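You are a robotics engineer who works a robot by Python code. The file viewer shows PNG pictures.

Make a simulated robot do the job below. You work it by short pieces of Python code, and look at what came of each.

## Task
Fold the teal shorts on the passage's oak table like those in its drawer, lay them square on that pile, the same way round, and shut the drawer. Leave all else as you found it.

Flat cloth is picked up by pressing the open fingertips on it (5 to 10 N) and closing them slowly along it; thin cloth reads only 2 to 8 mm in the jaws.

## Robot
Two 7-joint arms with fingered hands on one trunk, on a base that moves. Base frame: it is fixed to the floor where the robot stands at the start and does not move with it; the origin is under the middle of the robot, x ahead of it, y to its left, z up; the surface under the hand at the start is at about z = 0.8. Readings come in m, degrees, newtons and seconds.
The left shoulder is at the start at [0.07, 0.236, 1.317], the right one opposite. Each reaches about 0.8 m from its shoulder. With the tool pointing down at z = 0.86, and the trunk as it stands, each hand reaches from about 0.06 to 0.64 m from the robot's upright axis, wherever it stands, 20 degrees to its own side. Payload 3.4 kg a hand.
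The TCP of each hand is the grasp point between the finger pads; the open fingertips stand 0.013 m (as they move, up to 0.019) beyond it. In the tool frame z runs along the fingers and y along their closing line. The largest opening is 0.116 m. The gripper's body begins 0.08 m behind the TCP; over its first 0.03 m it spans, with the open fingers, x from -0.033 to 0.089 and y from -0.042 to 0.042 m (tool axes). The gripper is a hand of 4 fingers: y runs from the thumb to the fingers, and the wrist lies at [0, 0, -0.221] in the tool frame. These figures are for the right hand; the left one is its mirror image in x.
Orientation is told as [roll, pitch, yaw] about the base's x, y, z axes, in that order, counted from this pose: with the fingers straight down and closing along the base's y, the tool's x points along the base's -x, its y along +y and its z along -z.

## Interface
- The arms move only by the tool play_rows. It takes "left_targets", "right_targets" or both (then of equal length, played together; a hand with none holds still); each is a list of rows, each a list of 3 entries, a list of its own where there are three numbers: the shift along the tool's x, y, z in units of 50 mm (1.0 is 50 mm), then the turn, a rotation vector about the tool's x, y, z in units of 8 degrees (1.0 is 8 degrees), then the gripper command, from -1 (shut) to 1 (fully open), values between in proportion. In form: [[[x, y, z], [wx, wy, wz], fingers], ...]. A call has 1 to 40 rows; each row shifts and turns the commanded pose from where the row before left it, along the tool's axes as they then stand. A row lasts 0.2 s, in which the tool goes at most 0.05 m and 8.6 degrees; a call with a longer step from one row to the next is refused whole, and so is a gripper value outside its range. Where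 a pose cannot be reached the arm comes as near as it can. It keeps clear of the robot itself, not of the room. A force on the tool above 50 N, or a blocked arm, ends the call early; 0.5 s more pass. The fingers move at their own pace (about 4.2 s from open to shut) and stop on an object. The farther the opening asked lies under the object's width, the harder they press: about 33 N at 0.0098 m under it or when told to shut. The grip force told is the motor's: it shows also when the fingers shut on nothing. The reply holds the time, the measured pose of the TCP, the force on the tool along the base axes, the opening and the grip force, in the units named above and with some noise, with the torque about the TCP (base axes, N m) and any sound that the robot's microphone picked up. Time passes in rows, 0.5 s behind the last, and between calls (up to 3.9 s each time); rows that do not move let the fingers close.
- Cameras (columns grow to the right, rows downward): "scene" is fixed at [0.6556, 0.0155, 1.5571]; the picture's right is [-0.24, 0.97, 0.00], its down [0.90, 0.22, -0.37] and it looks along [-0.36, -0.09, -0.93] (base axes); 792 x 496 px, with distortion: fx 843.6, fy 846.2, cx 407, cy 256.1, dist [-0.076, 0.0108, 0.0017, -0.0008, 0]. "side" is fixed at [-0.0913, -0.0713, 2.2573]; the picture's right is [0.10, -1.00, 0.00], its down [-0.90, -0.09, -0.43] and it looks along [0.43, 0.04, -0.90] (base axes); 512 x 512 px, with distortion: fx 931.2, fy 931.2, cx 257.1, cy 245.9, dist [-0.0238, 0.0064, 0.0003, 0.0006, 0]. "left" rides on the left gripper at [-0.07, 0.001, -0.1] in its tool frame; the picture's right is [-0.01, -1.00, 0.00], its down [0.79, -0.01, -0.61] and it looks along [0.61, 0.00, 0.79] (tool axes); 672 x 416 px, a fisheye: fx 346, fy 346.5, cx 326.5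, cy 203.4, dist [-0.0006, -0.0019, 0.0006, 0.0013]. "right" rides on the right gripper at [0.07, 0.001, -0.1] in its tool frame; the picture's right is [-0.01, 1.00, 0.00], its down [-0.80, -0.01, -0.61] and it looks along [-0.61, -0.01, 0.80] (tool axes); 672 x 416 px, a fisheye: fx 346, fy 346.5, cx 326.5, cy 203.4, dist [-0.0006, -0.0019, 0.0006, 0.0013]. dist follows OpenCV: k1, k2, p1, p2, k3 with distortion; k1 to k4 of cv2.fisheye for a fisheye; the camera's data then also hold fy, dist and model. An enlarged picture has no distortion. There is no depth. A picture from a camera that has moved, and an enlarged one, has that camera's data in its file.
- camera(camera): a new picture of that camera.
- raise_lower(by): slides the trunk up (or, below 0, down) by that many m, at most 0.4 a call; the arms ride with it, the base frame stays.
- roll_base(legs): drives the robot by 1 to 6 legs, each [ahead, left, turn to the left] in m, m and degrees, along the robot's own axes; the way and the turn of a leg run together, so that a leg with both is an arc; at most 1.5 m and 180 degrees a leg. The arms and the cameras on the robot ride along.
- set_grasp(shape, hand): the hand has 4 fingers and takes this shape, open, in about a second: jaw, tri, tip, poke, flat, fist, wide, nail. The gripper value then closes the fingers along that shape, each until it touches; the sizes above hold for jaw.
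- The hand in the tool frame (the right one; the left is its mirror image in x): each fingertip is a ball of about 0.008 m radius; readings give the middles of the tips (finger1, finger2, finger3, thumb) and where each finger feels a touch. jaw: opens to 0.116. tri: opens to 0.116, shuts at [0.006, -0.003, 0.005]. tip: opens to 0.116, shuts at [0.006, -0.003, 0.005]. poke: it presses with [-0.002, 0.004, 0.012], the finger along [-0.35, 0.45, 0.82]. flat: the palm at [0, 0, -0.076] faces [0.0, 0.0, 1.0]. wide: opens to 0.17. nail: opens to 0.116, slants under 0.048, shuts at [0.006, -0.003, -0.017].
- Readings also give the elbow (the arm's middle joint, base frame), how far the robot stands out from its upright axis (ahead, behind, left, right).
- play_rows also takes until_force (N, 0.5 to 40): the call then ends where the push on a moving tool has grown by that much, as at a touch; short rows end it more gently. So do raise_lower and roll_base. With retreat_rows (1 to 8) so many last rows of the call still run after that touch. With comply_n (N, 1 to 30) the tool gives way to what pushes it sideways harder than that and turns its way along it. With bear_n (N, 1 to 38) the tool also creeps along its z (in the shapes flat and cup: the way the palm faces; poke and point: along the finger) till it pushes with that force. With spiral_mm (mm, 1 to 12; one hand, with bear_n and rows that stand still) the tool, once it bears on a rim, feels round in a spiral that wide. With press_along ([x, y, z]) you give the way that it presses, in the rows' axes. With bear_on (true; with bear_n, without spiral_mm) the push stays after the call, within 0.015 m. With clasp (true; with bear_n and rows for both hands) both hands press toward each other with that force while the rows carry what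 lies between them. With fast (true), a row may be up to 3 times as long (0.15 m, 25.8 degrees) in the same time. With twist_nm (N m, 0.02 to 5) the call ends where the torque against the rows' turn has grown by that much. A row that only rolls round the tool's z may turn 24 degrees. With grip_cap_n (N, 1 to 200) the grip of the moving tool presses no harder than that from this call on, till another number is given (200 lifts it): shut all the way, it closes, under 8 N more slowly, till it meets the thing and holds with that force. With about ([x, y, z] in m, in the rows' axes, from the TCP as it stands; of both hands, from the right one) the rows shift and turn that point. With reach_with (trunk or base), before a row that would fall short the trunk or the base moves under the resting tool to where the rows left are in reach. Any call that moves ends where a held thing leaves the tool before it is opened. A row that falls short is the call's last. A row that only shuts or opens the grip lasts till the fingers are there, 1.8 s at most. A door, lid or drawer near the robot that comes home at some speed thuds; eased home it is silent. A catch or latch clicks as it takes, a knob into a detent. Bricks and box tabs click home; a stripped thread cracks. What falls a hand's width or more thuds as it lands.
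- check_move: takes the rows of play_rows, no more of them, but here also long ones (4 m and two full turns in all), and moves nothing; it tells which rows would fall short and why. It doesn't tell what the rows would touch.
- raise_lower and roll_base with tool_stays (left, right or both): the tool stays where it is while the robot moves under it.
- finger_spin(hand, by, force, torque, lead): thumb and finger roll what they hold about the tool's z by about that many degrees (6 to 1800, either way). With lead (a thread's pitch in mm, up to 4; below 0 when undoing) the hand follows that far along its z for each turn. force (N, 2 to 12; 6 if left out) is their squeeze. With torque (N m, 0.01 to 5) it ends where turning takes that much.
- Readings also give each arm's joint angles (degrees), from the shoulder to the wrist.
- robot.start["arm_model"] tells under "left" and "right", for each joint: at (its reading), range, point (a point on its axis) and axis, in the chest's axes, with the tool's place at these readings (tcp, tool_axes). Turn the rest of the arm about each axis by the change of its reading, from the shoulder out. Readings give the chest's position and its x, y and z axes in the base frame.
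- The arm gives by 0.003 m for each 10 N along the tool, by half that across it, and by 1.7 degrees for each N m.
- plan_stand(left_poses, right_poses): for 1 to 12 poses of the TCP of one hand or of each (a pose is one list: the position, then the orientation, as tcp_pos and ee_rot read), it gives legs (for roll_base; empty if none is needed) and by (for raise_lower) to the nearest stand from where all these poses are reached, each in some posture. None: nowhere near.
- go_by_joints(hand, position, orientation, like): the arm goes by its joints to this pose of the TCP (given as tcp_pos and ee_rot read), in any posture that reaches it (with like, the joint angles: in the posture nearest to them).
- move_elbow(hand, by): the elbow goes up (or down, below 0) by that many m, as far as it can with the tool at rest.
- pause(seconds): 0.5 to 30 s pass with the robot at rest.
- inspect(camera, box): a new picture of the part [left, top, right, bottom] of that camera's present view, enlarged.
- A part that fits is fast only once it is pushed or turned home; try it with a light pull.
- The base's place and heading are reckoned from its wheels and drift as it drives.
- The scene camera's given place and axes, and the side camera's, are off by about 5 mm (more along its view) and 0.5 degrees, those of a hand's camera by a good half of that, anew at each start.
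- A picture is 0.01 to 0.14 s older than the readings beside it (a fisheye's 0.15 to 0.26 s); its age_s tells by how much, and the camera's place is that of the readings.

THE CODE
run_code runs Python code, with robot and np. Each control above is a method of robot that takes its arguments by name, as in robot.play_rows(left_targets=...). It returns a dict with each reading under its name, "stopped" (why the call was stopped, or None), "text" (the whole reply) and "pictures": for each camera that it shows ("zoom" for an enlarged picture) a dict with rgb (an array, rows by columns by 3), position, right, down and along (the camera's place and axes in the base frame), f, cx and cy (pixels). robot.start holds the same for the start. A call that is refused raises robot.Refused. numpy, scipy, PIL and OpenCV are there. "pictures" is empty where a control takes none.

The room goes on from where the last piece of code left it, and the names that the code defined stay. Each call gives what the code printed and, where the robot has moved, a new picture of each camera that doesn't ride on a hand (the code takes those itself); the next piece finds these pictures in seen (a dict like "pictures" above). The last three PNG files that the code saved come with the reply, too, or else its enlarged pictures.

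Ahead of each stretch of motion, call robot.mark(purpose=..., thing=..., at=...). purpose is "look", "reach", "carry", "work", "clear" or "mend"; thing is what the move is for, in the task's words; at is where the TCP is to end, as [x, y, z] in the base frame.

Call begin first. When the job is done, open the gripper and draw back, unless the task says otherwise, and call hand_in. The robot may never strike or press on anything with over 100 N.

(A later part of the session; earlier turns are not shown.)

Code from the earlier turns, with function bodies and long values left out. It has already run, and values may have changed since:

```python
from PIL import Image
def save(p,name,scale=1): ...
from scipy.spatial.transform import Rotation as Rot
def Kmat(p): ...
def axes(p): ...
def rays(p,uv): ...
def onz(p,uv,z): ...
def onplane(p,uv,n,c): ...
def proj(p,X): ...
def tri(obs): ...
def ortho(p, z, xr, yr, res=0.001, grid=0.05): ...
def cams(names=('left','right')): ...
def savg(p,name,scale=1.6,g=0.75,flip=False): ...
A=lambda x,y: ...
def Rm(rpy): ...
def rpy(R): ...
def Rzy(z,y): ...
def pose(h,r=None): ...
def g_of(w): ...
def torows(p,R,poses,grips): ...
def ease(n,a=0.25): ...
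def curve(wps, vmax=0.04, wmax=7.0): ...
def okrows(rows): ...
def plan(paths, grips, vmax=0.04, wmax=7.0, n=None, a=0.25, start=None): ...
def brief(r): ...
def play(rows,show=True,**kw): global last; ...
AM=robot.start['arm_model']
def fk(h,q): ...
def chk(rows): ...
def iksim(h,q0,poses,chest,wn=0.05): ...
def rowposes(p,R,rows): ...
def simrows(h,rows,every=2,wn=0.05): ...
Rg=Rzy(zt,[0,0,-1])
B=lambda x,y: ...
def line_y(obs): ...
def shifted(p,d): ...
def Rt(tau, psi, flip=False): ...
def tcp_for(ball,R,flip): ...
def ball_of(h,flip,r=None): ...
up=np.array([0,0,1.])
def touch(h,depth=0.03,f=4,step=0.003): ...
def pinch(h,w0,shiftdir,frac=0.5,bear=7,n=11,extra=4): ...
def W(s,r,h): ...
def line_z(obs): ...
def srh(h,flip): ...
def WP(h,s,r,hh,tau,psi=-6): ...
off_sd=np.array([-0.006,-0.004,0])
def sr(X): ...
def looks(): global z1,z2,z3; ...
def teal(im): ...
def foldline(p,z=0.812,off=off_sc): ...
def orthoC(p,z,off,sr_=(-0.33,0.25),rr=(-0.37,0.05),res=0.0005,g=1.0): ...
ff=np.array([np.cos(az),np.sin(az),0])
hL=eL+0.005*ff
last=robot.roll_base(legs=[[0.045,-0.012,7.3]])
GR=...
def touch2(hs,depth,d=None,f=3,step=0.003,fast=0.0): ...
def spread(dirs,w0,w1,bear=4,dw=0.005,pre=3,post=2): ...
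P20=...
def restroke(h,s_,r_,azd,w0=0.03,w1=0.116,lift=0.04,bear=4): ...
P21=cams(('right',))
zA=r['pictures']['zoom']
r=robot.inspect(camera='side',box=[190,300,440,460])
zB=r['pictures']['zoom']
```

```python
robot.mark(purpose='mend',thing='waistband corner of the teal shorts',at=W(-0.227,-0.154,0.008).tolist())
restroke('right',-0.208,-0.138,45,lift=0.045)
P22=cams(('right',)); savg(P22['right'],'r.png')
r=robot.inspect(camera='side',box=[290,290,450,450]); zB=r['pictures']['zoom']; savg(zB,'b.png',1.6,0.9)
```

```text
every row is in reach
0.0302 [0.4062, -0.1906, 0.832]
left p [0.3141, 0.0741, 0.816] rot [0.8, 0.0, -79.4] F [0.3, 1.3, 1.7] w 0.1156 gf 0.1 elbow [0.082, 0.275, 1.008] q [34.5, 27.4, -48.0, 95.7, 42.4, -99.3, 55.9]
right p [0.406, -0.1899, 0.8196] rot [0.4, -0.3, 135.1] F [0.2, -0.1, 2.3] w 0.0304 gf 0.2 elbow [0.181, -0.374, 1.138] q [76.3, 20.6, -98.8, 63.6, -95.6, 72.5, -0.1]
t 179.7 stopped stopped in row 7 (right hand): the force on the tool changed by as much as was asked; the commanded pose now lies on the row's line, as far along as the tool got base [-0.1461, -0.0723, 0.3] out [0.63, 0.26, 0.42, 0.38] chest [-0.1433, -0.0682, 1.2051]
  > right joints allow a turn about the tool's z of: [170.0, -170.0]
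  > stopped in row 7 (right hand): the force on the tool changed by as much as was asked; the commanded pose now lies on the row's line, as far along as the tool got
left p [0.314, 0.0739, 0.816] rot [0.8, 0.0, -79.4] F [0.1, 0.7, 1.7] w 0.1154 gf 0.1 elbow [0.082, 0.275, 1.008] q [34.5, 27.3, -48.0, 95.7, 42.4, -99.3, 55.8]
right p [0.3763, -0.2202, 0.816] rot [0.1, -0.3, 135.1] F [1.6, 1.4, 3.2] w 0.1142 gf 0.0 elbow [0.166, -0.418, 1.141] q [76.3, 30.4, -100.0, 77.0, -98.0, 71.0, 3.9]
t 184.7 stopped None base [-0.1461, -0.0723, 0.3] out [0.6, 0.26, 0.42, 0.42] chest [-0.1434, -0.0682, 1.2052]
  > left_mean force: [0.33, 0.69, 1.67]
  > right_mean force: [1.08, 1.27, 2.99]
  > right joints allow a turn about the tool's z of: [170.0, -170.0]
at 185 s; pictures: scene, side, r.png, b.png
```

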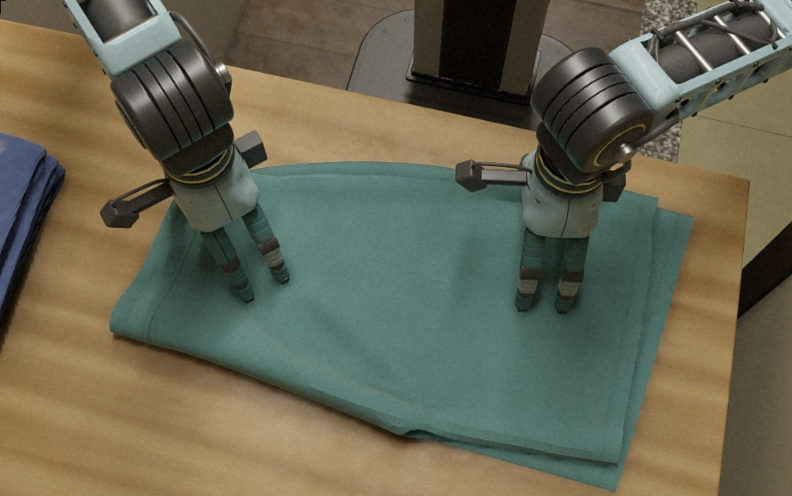

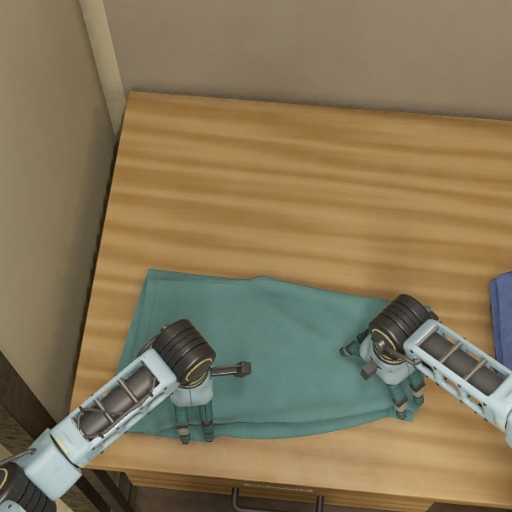

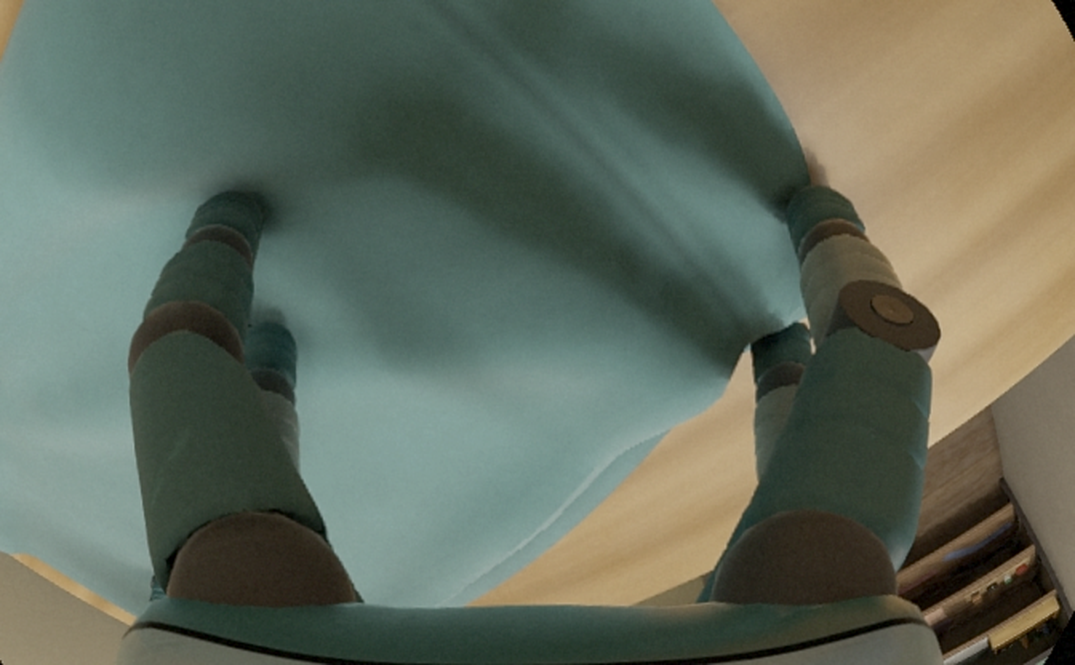

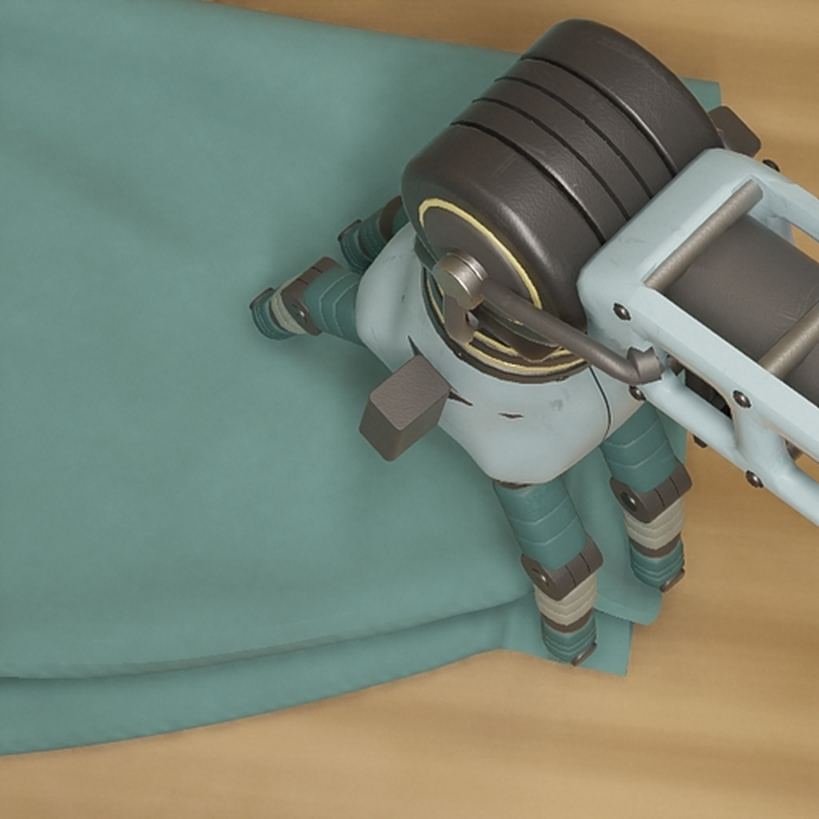

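```python
pl,Rl_=pose('left'); pr,Rr_=pose('right')
robot.mark(purpose='clear',thing='teal shorts',at=(pl+[0,0,0.07]).tolist())
rows=plan({'left':[(pl+[0,0,0.03],Rl_),(pl+[-0.005,0.005,0.065],Rot.from_rotvec([0,-10,0],degrees=True).as_matrix()@Rl_)],'right':[(pr+[0,0,0.03],Rr_),(pr+[0,0.015,0.07],Rr_)]},{'left':1,'right':1},vmax=0.02)
c=chk(rows); print(c)
if 'every row' in c:
    play(rows,show=False); print(last['left_elbow'],last['right_elbow'])
    robot.mark(purpose='reach',thing='drawer handle',at=[0.11,-0.068,0.74])
    last=robot.roll_base(legs=[[-0.365,0.055,0]]); brief(last)
    r=robot.inspect(camera='scene',box=[80,120,720,496]); zA=r['pictures']['zoom']; savg(zA,'b.png',1.5,0.9)
    r=robot.inspect(camera='side',box=[85,180,445,500]); zB=r['pictures']['zoom']
    Image.fromarray(orthoC(zB,0.808,off_sd)).save('a.png')
```

```text
every row is in reach
[0.073, 0.3, 1.016] [0.17, -0.422, 1.17]
left p [-0.0629, 0.1345, 0.8816] rot [10.6, -2.0, -78.9] F [0.6, -0.7, 0.0] w 0.1156 gf 0.1 elbow [-0.301, 0.353, 1.016] q [33.5, 32.9, -44.8, 112.6, 40.1, -102.9, 61.4]
right p [0.0073, -0.1487, 0.8852] rot [0.3, -0.2, 135.7] F [0.4, 0.0, -0.3] w 0.1156 gf 0.0 elbow [-0.196, -0.368, 1.17] q [82.6, 31.4, -96.9, 82.6, -94.8, 78.8, 7.1]
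t 189.2 stopped None base [-0.5194, -0.0174, 0.6] out [0.6, 0.26, 0.44, 0.42] chest [-0.5138, -0.0177, 1.2052]
at 189 s; pictures: scene, side, b.png, a.png
```

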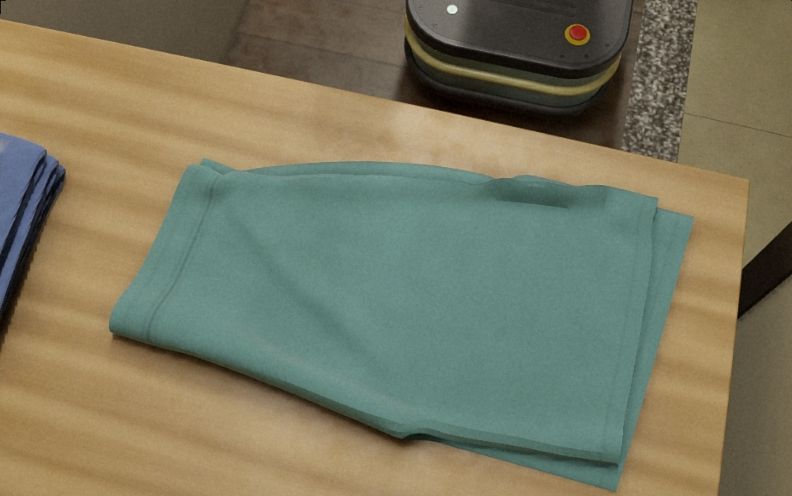

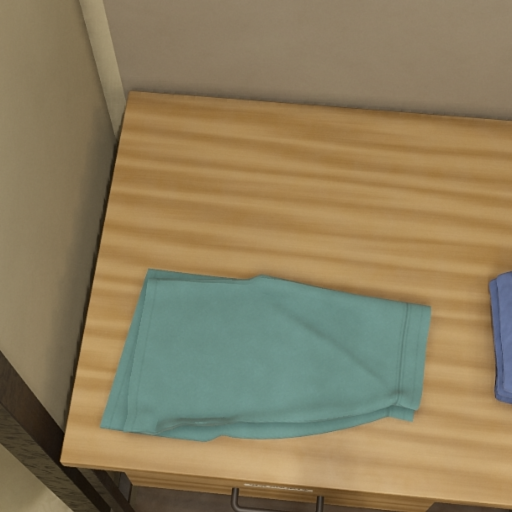

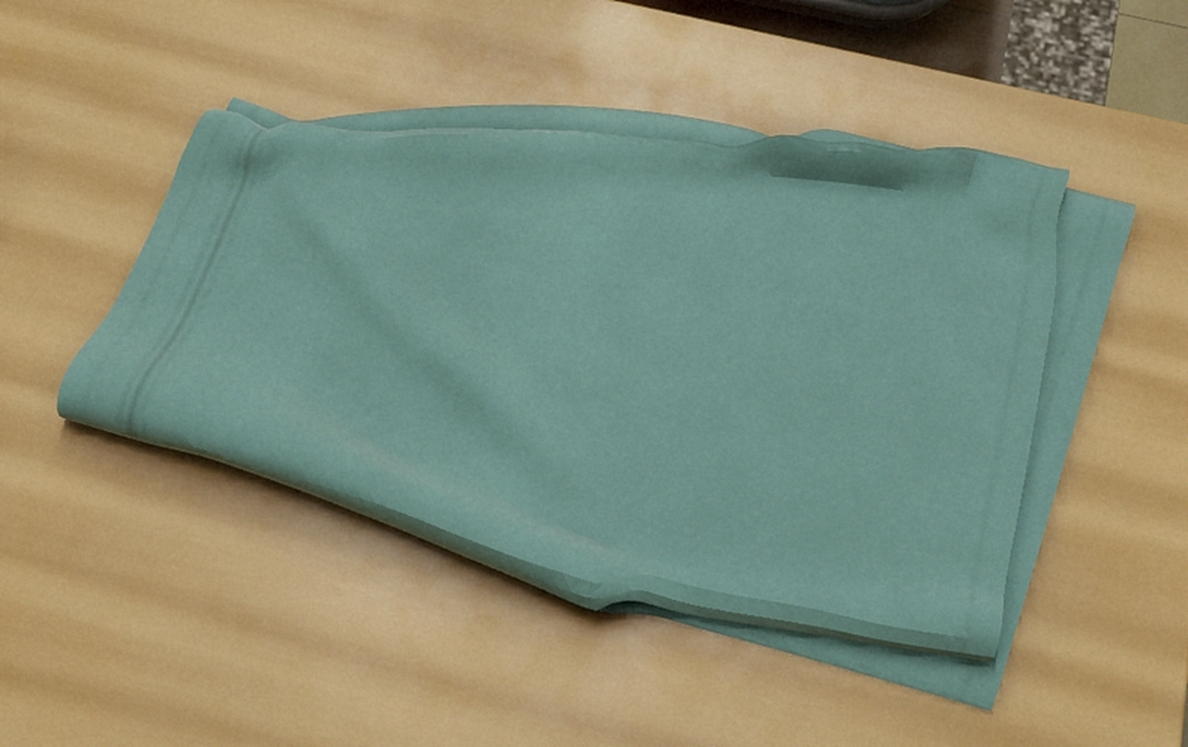

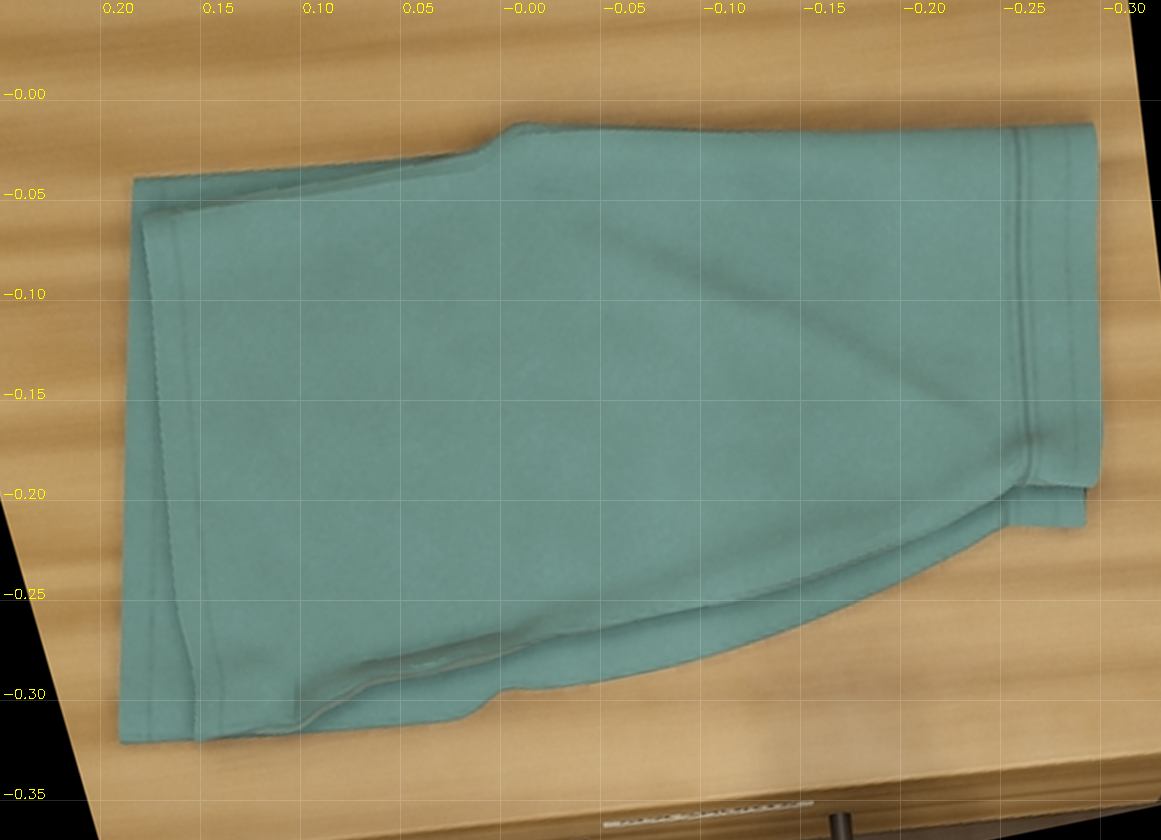

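```python
P23=cams(('right',))
last=robot.raise_lower(by=-0.105)
P24=cams(('right',)); savg(P23['right'],'a.png'); savg(P24['right'],'r.png')
ch=np.array(last['chest position']); pre=np.array([0.111,-0.068,0.741])
for seed in ([40,20,-40,80,25,-55,-100],[50,15,-30,70,20,-50,-110]):
    o=iksim('right',seed,[(pre,Rg)]*3,ch,wn=0.02); print(o[-1])
qn=o[-1][0]; q0=np.array(last['right_joint angles'])
for u in np.linspace(0,1,9):
    p,R,pts=fk('right',q0+(qn-q0)*u); print(round(u,2),(p+ch).round(3),R[:,2].round(2),(pts[3]+ch).round(3))
Hh=np.array([0.1605,-0.068,0.6915])
o=iksim('right',qn,[(Hh-[0.04*k,0,0],Rg) for k in range(11)],ch)
for q,e,el in o: print(q.round(0),round(e,4),el.round(3))
```

```text
(array([  45.8926,   15.0328,  -65.5638,   77.5862,    7.898 ,  -64.4603, -117.1445]), np.float64(3.7604623483484344e-16), array([-0.2431, -0.299 ,  0.9213]))
(array([  40.5113,   12.1934,  -57.4443,   77.5884,    3.1474,  -64.9808, -123.091 ]), np.float64(2.587749442581581e-16), array([-0.2571, -0.2875,  0.9042]))
0.0 [ 0.005 -0.156  0.783] [-0. -0. -1.] [-0.201 -0.372  1.066]
0.12 [-0.002 -0.041  0.792] [-0.01  0.43 -0.9 ] [-0.2   -0.361  1.045]
0.25 [0.006 0.048 0.835] [ 0.06  0.76 -0.65] [-0.201 -0.35   1.024]
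0.38 [0.035 0.098 0.891] [ 0.22  0.92 -0.34] [-0.205 -0.34   1.002]
0.5 [0.082 0.102 0.933] [ 0.46  0.88 -0.09] [-0.211 -0.329  0.981]
0.62 [0.132 0.071 0.938] [ 0.72  0.7  -0.01] [-0.219 -0.319  0.961]
0.75 [0.165 0.021 0.899] [ 0.89  0.43 -0.13] [-0.23  -0.308  0.941]
0.88 [ 0.161 -0.031  0.826] [ 0.9   0.18 -0.39] [-0.242 -0.298  0.922]
1.0 [ 0.111 -0.068  0.741] [ 0.71  0.   -0.71] [-0.257 -0.287  0.904]
[  47.    3.  -60.   49.    4.  -48. -123.] 0.0 [-0.235 -0.241  0.925]
[  42.   10.  -63.   66.    2.  -56. -118.] 0.0 [-0.253 -0.274  0.907]
[  38.   15.  -65.   78.   -0.  -61. -114.] 0.0 [-0.27  -0.299  0.895]
[  34.   19.  -67.   88.   -3.  -66. -111.] 0.0 [-0.286 -0.318  0.887]
[  31.   23.  -69.   97.   -6.  -71. -107.] 0.0 [-0.302 -0.334  0.881]
[  27.   25.  -71.  104.   -9.  -75. -105.] 0.0 [-0.319 -0.346  0.875]
[  24.   27.  -74.  110.  -13.  -79. -102.] 0.0 [-0.336 -0.355  0.871]
[  20.   29.  -76.  116.  -18.  -82. -100.] 0.0 [-0.354 -0.362  0.866]
[ 15.  30. -79. 120. -24. -85. -98.] 0.0 [-0.374 -0.367  0.861]
[ 11.  31. -82. 123. -30. -88. -97.] 0.0 [-0.396 -0.37   0.857]
[  5.  31. -85. 125. -37. -90. -96.] 0.0 [-0.42  -0.372  0.854]
at 191 s; pictures: scene, side, a.png, r.png
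```

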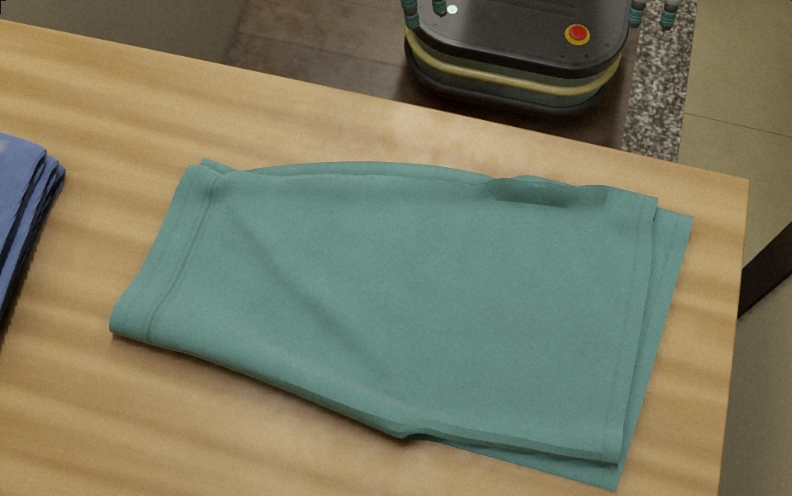

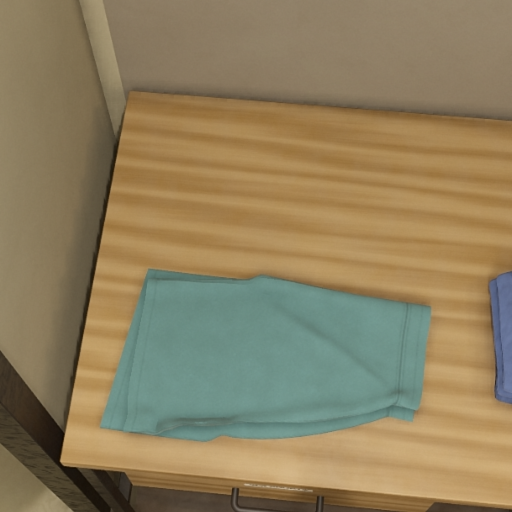

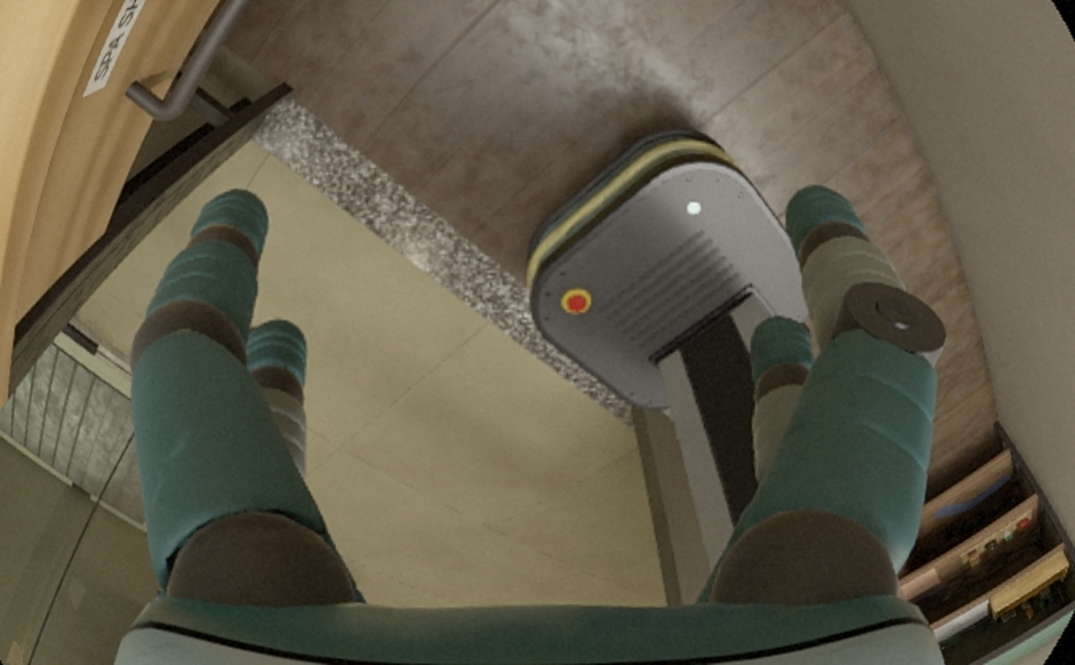

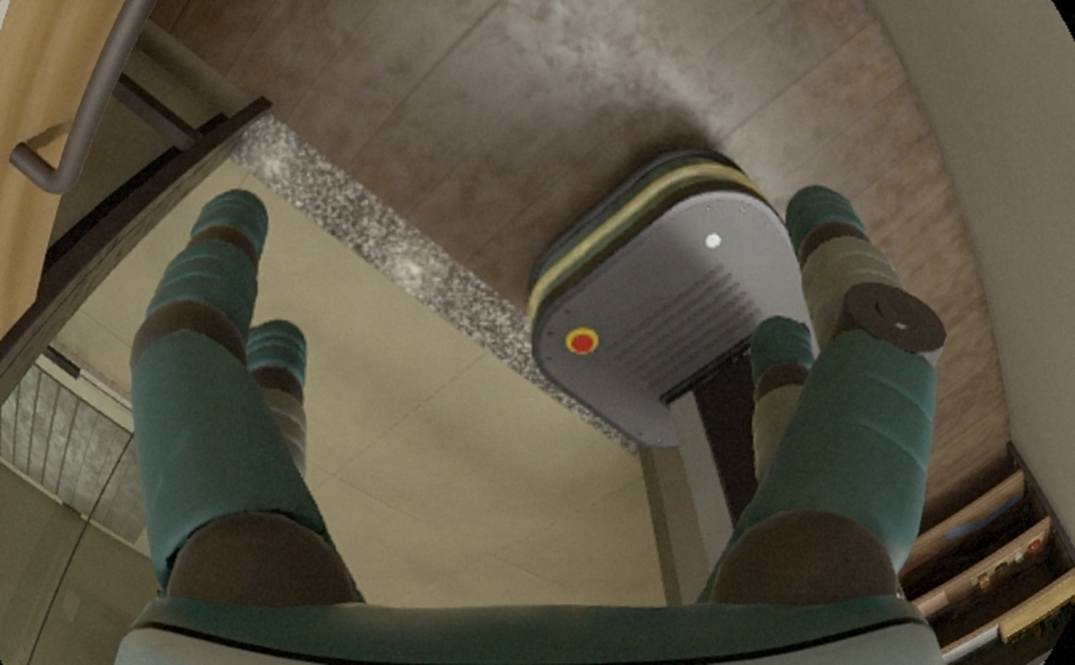

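```python
def Rz(a): return Rot.from_euler('z',a,degrees=True).as_matrix()
def iksw(h,seed,p,R,chest,hd,sw=None):
    # pose in the world; stand (chest, heading); optional swivel angle (0 = elbow down, + = outward)
    from scipy.optimize import least_squares
    pl=Rz(-hd)@(p-chest); Rl=Rz(-hd)@R; rg=np.array(AM[h]['range']); sg=1 if h=='left' else -1
    def swv(pts):
        u=pts[5]-pts[1];u/=np.linalg.norm(u);e=pts[3]-pts[1];e=e-u*(e@u);d=-up+u*u[2];d/=np.linalg.norm(d);o=np.cross(u,d)*sg
        return np.degrees(np.arctan2(e@o,e@d))
    def res(q):
        pp,RR,pts=fk(h,q); return np.r_[pp-pl,0.3*Rot.from_matrix(Rl@RR.T).as_rotvec(),0.0002*(swv(pts)-sw)]
    s=least_squares(res,np.clip(seed,rg[:,0]+1,rg[:,1]-1),bounds=(rg[:,0],rg[:,1]))
    pp,RR,pts=fk(h,s.x); return s.x,np.linalg.norm(res(s.x)[:6]),np.vstack([pts,pp])@Rz(hd).T+chest,swv(pts)
def segd(a,b,c,d):
    t=np.linspace(0,1,15)[:,None]; return np.linalg.norm((a+(b-a)*t)[:,None]-(c+(d-c)*t)[None],axis=2).min()
def gap(L,Rr):
    cl=[(L[1],L[3],0.06),(L[3],L[5],0.05),(L[5],L[7]+(L[5]-L[7])*0.2,0.055)]; cr=[(Rr[1],Rr[3],0.06),(Rr[3],Rr[5],0.05),(Rr[5],Rr[7]+(Rr[5]-Rr[7])*0.2,0.055)]
    return min(segd(a,b,c,d)-r1-r2 for a,b,r1 in cl for c,d,r2 in cr)
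s0=-0.0175
for (bx,by,hd,cz) in [(-0.21,0.0,-25,1.12),(-0.21,0.04,-25,1.12),(-0.21,0.04,-35,1.12),(-0.215,0.08,-35,1.12),(-0.2,0.0,-15,1.12)]:
  for tl,tr in ((10,15),(15,30),(20,40)):
    ch=np.array([bx,by,cz]); RLp=Rt(tl,-6,True); RRp=Rt(tr,-6,False)
    pL=tcp_for(W(s0,-0.06,0.004),RLp,True); pR=tcp_for(W(s0,-0.25,0.004),RRp,False)
    qL,eL_,L,swl=iksw('left',[50,20,-40,50,40,-80,-60],pL,RLp,ch,hd,45); qR,eR_,Rr,swr=iksw('right',[50,10,-50,70,20,-70,-40],pR,RRp,ch,hd,35)
    print((bx,by,hd),tl,tr,'L',qL.round(0),round(eL_,3),L[3].round(2),'R',qR.round(0),round(eR_,3),Rr[3].round(2),'gap',round(gap(L,Rr),3))
```

```text
(-0.21, 0.0, -25) 10 15 L [ 66.  17. -42.  39.  40. -86. -61.] 0.0 [0.21 0.14 1.03] R [ 73. -23. -85.  49.  59. -78. -36.] 0.017 [ 0.02 -0.22  1.05] gap 0.004
(-0.21, 0.0, -25) 15 30 L [ 61.  21. -40.  51.  37. -86. -57.] 0.0 [0.2  0.16 1.01] R [ 52. -23. -68.  62.  17. -83. -37.] 0.0 [-0.01 -0.21  0.98] gap 0.014
(-0.21, 0.0, -25) 20 40 L [ 56.  24. -39.  61.  33. -85. -53.] 0.0 [0.19 0.17 0.99] R [ 44. -20. -69.  72.   2. -80. -35.] 0.0 [-0.04 -0.21  0.95] gap 0.031
(-0.21, 0.04, -25) 10 15 L [ 75.   6. -45.  17.  40. -79. -64.] 0.0 [0.2  0.12 1.07] R [ 64. -23. -68.  48.  40. -85. -45.] 0.002 [ 0.01 -0.18  1.02] gap -0.022
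(-0.21, 0.04, -25) 15 30 L [ 66.  14. -44.  40.  36. -83. -56.] 0.0 [0.2  0.16 1.03] R [ 48. -18. -62.  69.  13. -85. -43.] 0.0 [-0.03 -0.19  0.96] gap 0.018
(-0.21, 0.04, -25) 20 40 L [ 61.  17. -43.  52.  32. -82. -52.] 0.0 [0.2  0.18 1.01] R [ 43. -13. -66.  79.   4. -81. -38.] 0.0 [-0.04 -0.2   0.94] gap 0.038
(-0.21, 0.04, -35) 10 15 L [ 57.  29. -35.  54.  39. -92. -54.] 0.0 [0.23 0.17 1.01] R [ 74. -23. -88.  54.  61. -73. -40.] 0.041 [-0.02 -0.21  1.05] gap 0.05
(-0.21, 0.04, -35) 15 30 L [ 53.  31. -33.  63.  36. -90. -51.] 0.0 [0.22 0.18 0.99] R [ 66. -23. -86.  60.  40. -72. -33.] 0.011 [-0.03 -0.21  1.03] gap 0.042
(-0.21, 0.04, -35) 20 40 L [ 48.  33. -32.  71.  32. -89. -48.] 0.0 [0.22 0.2  0.98] R [ 49. -23. -74.  66.  11. -74. -38.] 0.001 [-0.06 -0.19  0.97] gap 0.044
(-0.215, 0.08, -35) 10 15 L [ 65.  22. -40.  41.  39. -87. -55.] 0.0 [0.22 0.16 1.03] R [ 74. -23. -87.  48.  62. -74. -46.] 0.026 [-0.03 -0.18  1.06] gap 0.033
(-0.215, 0.08, -35) 15 30 L [ 59.  25. -38.  52.  35. -87. -51.] 0.0 [0.22 0.18 1.01] R [ 55. -23. -69.  59.  24. -77. -47.] 0.001 [-0.05 -0.16  0.99] gap 0.034
(-0.215, 0.08, -35) 20 40 L [ 55.  27. -37.  61.  32. -86. -47.] 0.0 [0.22 0.2  0.99] R [ 45. -19. -67.  70.   7. -74. -46.] 0.0 [-0.08 -0.16  0.95] gap 0.049
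(-0.2, 0.0, -15) 10 15 L [ 77. -12.  39.  11. -43. -75. -76.] 0.013 [0.18 0.1  1.08] R [ 53. -17. -56.  62.  24. -95. -41.] 0.0 [ 0.04 -0.2   0.98] gap -0.035
(-0.2, 0.0, -15) 15 30 L [ 73.  -0. -47.  22.  38. -76. -64.] 0.0 [0.18 0.12 1.06] R [ 45. -11. -62.  79.  11. -92. -35.] 0.0 [ 0.01 -0.22  0.94] gap -0.006
(-0.2, 0.0, -15) 20 40 L [ 66.   7. -47.  42.  34. -78. -57.] 0.0 [0.18 0.16 1.03] R [ 41.  -8. -65.  86.   0. -88. -31.] 0.0 [-0.   -0.23  0.93] gap 0.023
at 191 s; pictures: none, as the robot has not moved
```

```python
def Rlay(th,lam,cam_in=True):
    # the pick-up pose turned by 90 degrees (fingers lean toward +y by lam), then pitched so that the fingers point toward +x by th
    return Rot.from_euler('y',-th,degrees=True).as_matrix()@Rt(lam,90,cam_in)
for name,seed in (('present',[80,20,-100,80,-120,70,0]),('natural',[50,10,-50,70,20,-70,140])):
    print(name)
    RRp=Rt(38,-6,True); pR=tcp_for(W(s0,-0.25,0.004),RRp,True)
    for sw in (30,60,90,120):
        q,e,Pp,s_=iksw('right',seed,pR,RRp,np.array([-0.21,0.04,1.12]),-28,sw); print('  pick',sw,q.round(0),round(e,3),round(s_),Pp[3].round(2))
    for (x,z,th) in ((0.155,0.94,0),(0.05,0.84,18),(-0.055,0.745,38)):
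        for sw in (10,45,80):
            R=Rlay(th,30); sd=np.array(seed,float); sd[6]-=90
            q,e,Pp,s_=iksw('right',sd,tcp_for([x,-0.16,z],R,True),R,np.array([-0.45,-0.04,1.17]),0,sw); print('  lay',x,sw,q.round(0),round(e,3),round(s_),Pp[3].round(2))
for (x,z,th) in ((0.155,0.94,0),(0.05,0.84,18),(-0.055,0.745,38)):
    R=Rlay(th,15); q,e,Pp,s_=iksw('left',[50,20,-40,70,40,-80,40],tcp_for([x,0.03,z],R,True),R,np.array([-0.45,-0.04,1.17]),0,45); print('left lay',x,q.round(0),round(e,3),round(s_),Pp[3].round(2))
```

```text
present
  pick 30 [  53.  -15.  -75.   73. -164.   79.  -33.] 0.0 49 [-0.03 -0.21  0.97]
  pick 60 [  60.  -13.  -82.   73. -156.   76.  -26.] 0.0 60 [-0.02 -0.23  0.99]
  pick 90 [  79.  -14. -101.   73. -136.   67.  -12.] 0.0 90 [ 0.01 -0.24  1.07]
  pick 120 [  97.  -20. -120.   73. -117.   53.   -0.] 0.0 120 [ 0.01 -0.21  1.14]
  lay 0.155 10 [  59.    3.  -10.   55. -138.  106. -163.] 0.0 10 [-0.13 -0.29  1.05]
  lay 0.155 45 [  66.   18.  -42.   55. -105.   93. -155.] 0.0 45 [-0.13 -0.34  1.08]
  lay 0.155 80 [  82.   26.  -79.   54.  -73.   78. -155.] 0.0 80 [-0.13 -0.37  1.14]
  lay 0.05 10 [  14.    8.   -8.  106. -143.   95. -166.] 0.0 10 [-0.29 -0.31  0.91]
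  lay 0.05 45 [  25.   35.  -32.  106. -122.   75. -148.] 0.0 45 [-0.26 -0.42  0.97]
  lay 0.05 80 [  57.   53.  -75.  106. -104.   50. -136.] 0.0 80 [-0.22 -0.48  1.08]
  lay -0.055 10 [ -24.   24.  -16.  122. -148.   47. -172.] 0.0 24 [-0.46 -0.38  0.93]
  lay -0.055 45 [ -15.   42.  -29.  122. -152.   38. -150.] 0.0 45 [-0.41 -0.45  0.96]
  lay -0.055 80 [   4.   56.  -53.  122. -164.   32. -121.] 0.001 67 [-0.35 -0.49  1.  ]
natural
  pick 30 [ 41. -19. -64.  73.   2. -80. 137.] 0.0 30 [-0.05 -0.18  0.94]
  pick 60 [ 60. -13. -82.  73.  24. -76. 154.] 0.0 60 [-0.02 -0.23  0.99]
  pick 90 [  79.  -14. -101.   73.   44.  -67.  168.] 0.0 90 [ 0.01 -0.24  1.07]
  pick 120 [  85.  -15. -107.   73.   50.  -63.  172.] 0.001 99 [ 0.01 -0.23  1.09]
  lay 0.155 10 [  59.    3.  -10.   55.   42. -106.   17.] 0.0 10 [-0.13 -0.29  1.05]
  lay 0.155 45 [ 66.  18. -42.  55.  75. -93.  25.] 0.0 45 [-0.13 -0.34  1.08]
  lay 0.155 80 [ 82.  26. -79.  54. 107. -78.  25.] 0.0 80 [-0.13 -0.37  1.14]
  lay 0.05 10 [ 14.   8.  -8. 106.  37. -95.  14.] 0.0 10 [-0.29 -0.31  0.91]
  lay 0.05 45 [ 25.  35. -32. 106.  58. -75.  32.] 0.0 45 [-0.26 -0.42  0.97]
  lay 0.05 80 [ 57.  53. -75. 106.  76. -50.  44.] 0.0 80 [-0.22 -0.48  1.08]
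  lay -0.055 10 [-27.  11.  -9. 122.  33. -54.  -5.] 0.0 10 [-0.48 -0.33  0.92]
  lay -0.055 45 [-15.  42. -29. 122.  28. -38.  30.] 0.0 45 [-0.41 -0.45  0.96]
  lay -0.055 80 [ 26.  62. -78. 122.   4. -30.  81.] 0.0 80 [-0.31 -0.5   1.03]
left lay 0.155 [  80.  -12.  -48.   23.   32. -104.   26.] 0.0 45 [-0.12  0.12  1.15]
left lay 0.05 [  44.   14.  -58.   94.   21. -110.   55.] 0.0 45 [-0.18  0.24  0.99]
left lay -0.055 [  29.   25.  -81.  111.   -8. -100.   83.] 0.0 45 [-0.26  0.29  0.94]
at 191 s; pictures: none, as the robot has not moved
```

```python
print('left foot',tri([(P23['right'],B(135,92)),(P24['right'],B(20,155))]))
pre=np.array([0.111,-0.068,0.741])
robot.mark(purpose='reach',thing='drawer handle',at=pre.tolist())
rows=plan({'right':[(pre,Rg)],'left':[(np.array([0.04,0.19,0.93]),Rt(35,15,True))]},{'right':g_of(0.04),'left':g_of(0.062)},vmax=0.03)
c=chk(rows); print(c); o=simrows('left',rows['left_targets'],4)
if 'every row' in c:
    play(rows); GR={'right':g_of(0.04),'left':g_of(0.062)}
    P25=cams(); savg(P25['left'],'l.png'); savg(P25['right'],'r.png')
```

```text
left foot (array([0.1923, 0.0011, 0.6902]), [0.0012, 0.0012])
every row is in reach
0 [  36.   35.  -47.  112.   42. -102.   62.] 0.0 [-0.292  0.36   0.922]
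4 [ 54.  41. -62. 112.  50. -99.  47.] 0.0 [-0.257  0.378  0.98 ]
8 [ 71.  44. -74. 112.  53. -96.  25.] 0.0 [-0.241  0.391  1.037]
12 [ 82.  48. -82. 113.  54. -89.  -2.] 0.0 [-0.245  0.405  1.077]
15 [ 86.  50. -84. 113.  55. -86. -13.] 0.0 [-0.25   0.411  1.091]
left p [0.0398, 0.1909, 0.9292] rot [0.0, 34.9, -165.0] F [2.2, 0.0, -0.1] w 0.0614 gf 0.1 elbow [-0.254, 0.395, 1.02] q [63.6, 44.1, -57.5, 112.5, 43.1, -97.3, -22.9]
right p [0.1111, -0.0673, 0.74] rot [-45.2, 0.1, 90.1] F [-1.0, -0.5, 0.0] w 0.0396 gf 0.1 elbow [-0.195, -0.315, 0.999] q [68.4, 19.7, -97.7, 79.4, -156.2, 59.7, 85.4]
t 194.7 stopped None base [-0.5195, -0.0174, 0.6] out [0.66, 0.26, 0.48, 0.37] chest [-0.513, -0.0173, 1.1007]
  > left joints allow a turn about the tool's z of: [160.0, -250.0]
  > right joints allow a turn about the tool's z of: [100.0, -290.0]
at 195 s; pictures: scene, side, l.png, r.png
```

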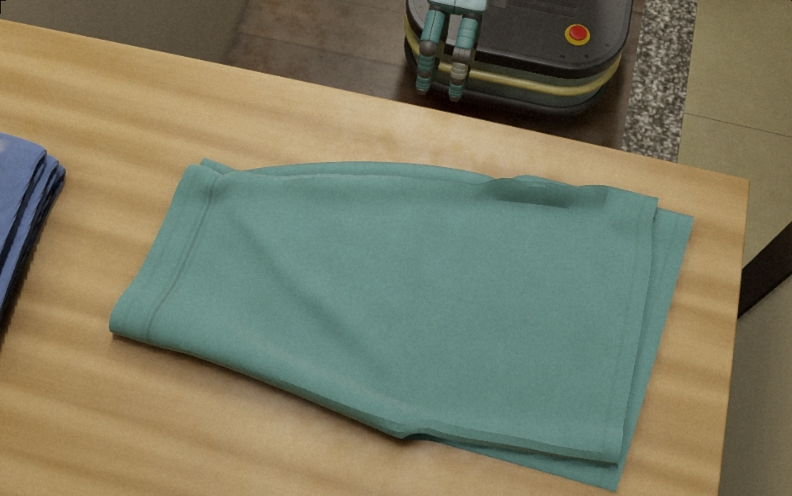

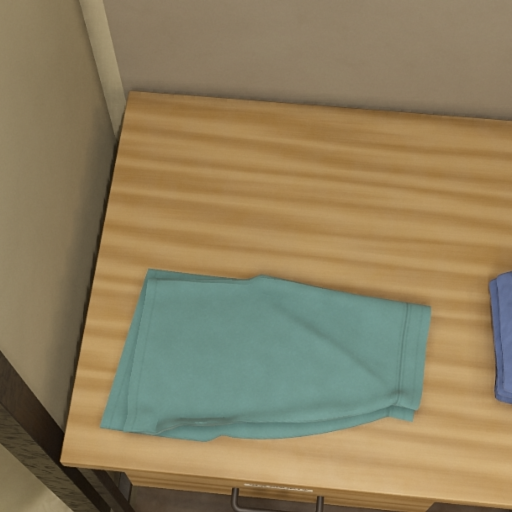

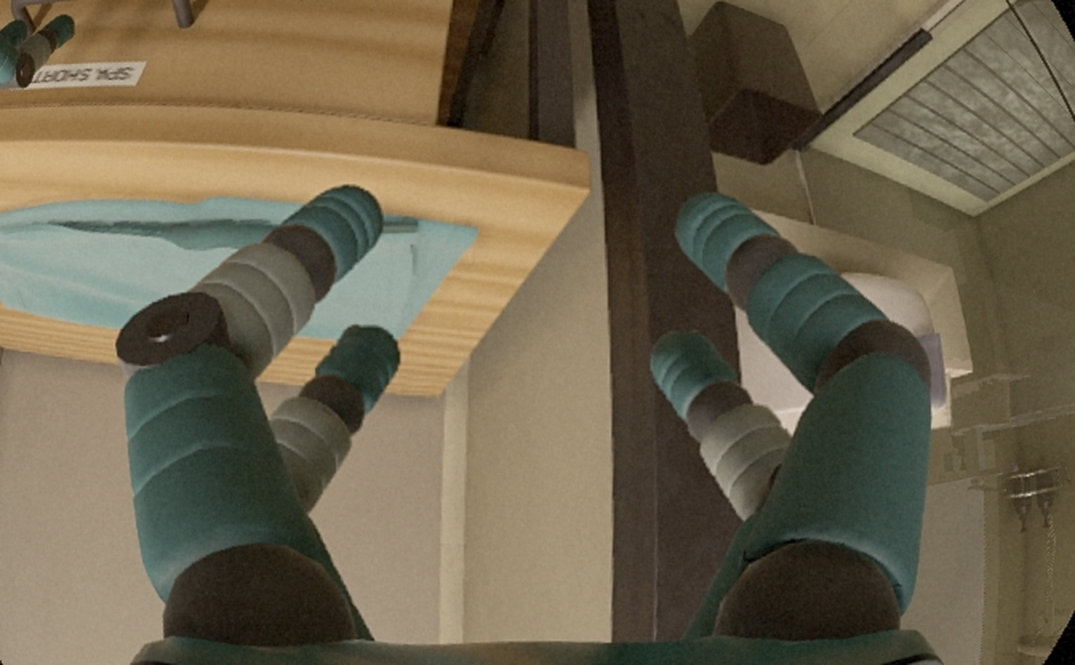

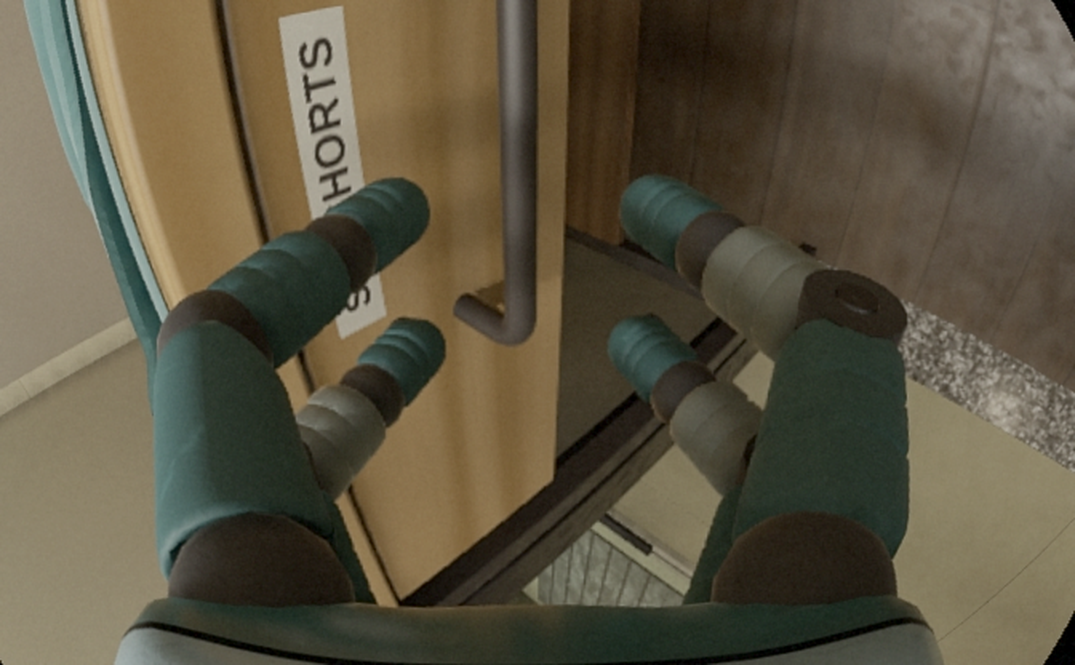

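```python
H=np.array([0.160,-0.068,0.6905])
robot.mark(purpose='reach',thing='drawer handle',at=H.tolist())
rows=plan({'right':[(H,Rg)]},{'right':g_of(0.032)},vmax=0.015)
rows['right_targets'].append([[0,0,0],[0,0,0],-1])
play(rows,show=False); print(last['right_tcp_pos'],last['right_width'],last['right_wrist_force'],last['stopped'])
p,R=pose('right'); tgt=np.array([-0.205,p[1],p[2]])
rows=plan({'right':[(tgt,R)]},{'right':-1},vmax=0.028)
r2=torows(tgt,R,[(tgt-[0.005*(i+1),0,0],R) for i in range(5)],[-1]*5)
c=chk({'right_targets':rows['right_targets']+r2}); print(c)
if 'every row' in c and 0.001<last['right_width']<0.015:
    robot.mark(purpose='work',thing='drawer',at=[-0.23,p[1],p[2]])
    play(rows,comply_n=8)
    if not last['stopped']: play({'right_targets':r2},comply_n=8,until_force=10)
    P26=cams(); savg(P26['left'],'l.png'); savg(P26['right'],'r.png')
```

```text
[0.1608, -0.0684, 0.6879] 0.0036 [1.1, 0.1, -3.6] None
every row is in reach
left p [0.0404, 0.1909, 0.9292] rot [0.0, 34.8, -165.0] F [2.2, -0.6, -0.7] w 0.0614 gf 0.0 elbow [-0.254, 0.395, 1.02] q [63.6, 44.1, -57.4, 112.5, 43.1, -97.3, -22.9]
right p [-0.2053, -0.0695, 0.6889] rot [-45.0, -0.1, 89.7] F [2.1, 0.1, -5.4] w 0.0014 gf 33.0 elbow [-0.187, -0.263, 1.001] q [73.2, 6.7, -137.9, 123.8, -165.6, 98.5, 142.2]
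t 202.7 stopped None base [-0.5195, -0.0174, 0.6] out [0.6, 0.26, 0.48, 0.32] chest [-0.5123, -0.0175, 1.1007]
  > right joints allow a turn about the tool's z of: [30.0, -330.0]
left p [0.0403, 0.1909, 0.9292] rot [0.0, 34.8, -165.0] F [2.1, -0.5, -0.7] w 0.0614 gf 0.1 elbow [-0.254, 0.395, 1.02] q [63.6, 44.1, -57.5, 112.5, 43.1, -97.3, -22.9]
right p [-0.2293, -0.0695, 0.6889] rot [-45.0, -0.1, 89.7] F [1.9, -1.4, -6.2] w 0.0014 gf 33.2 elbow [-0.191, -0.251, 0.991] q [70.9, 4.2, -139.1, 124.9, -165.6, 102.5, 144.7]
t 204.2 stopped None base [-0.5195, -0.0174, 0.6] out [0.6, 0.26, 0.48, 0.31] chest [-0.5125, -0.0175, 1.1006]
  > right joints allow a turn about the tool's z of: [20.0, -330.0]
at 204 s; pictures: scene, side, l.png, r.png
```

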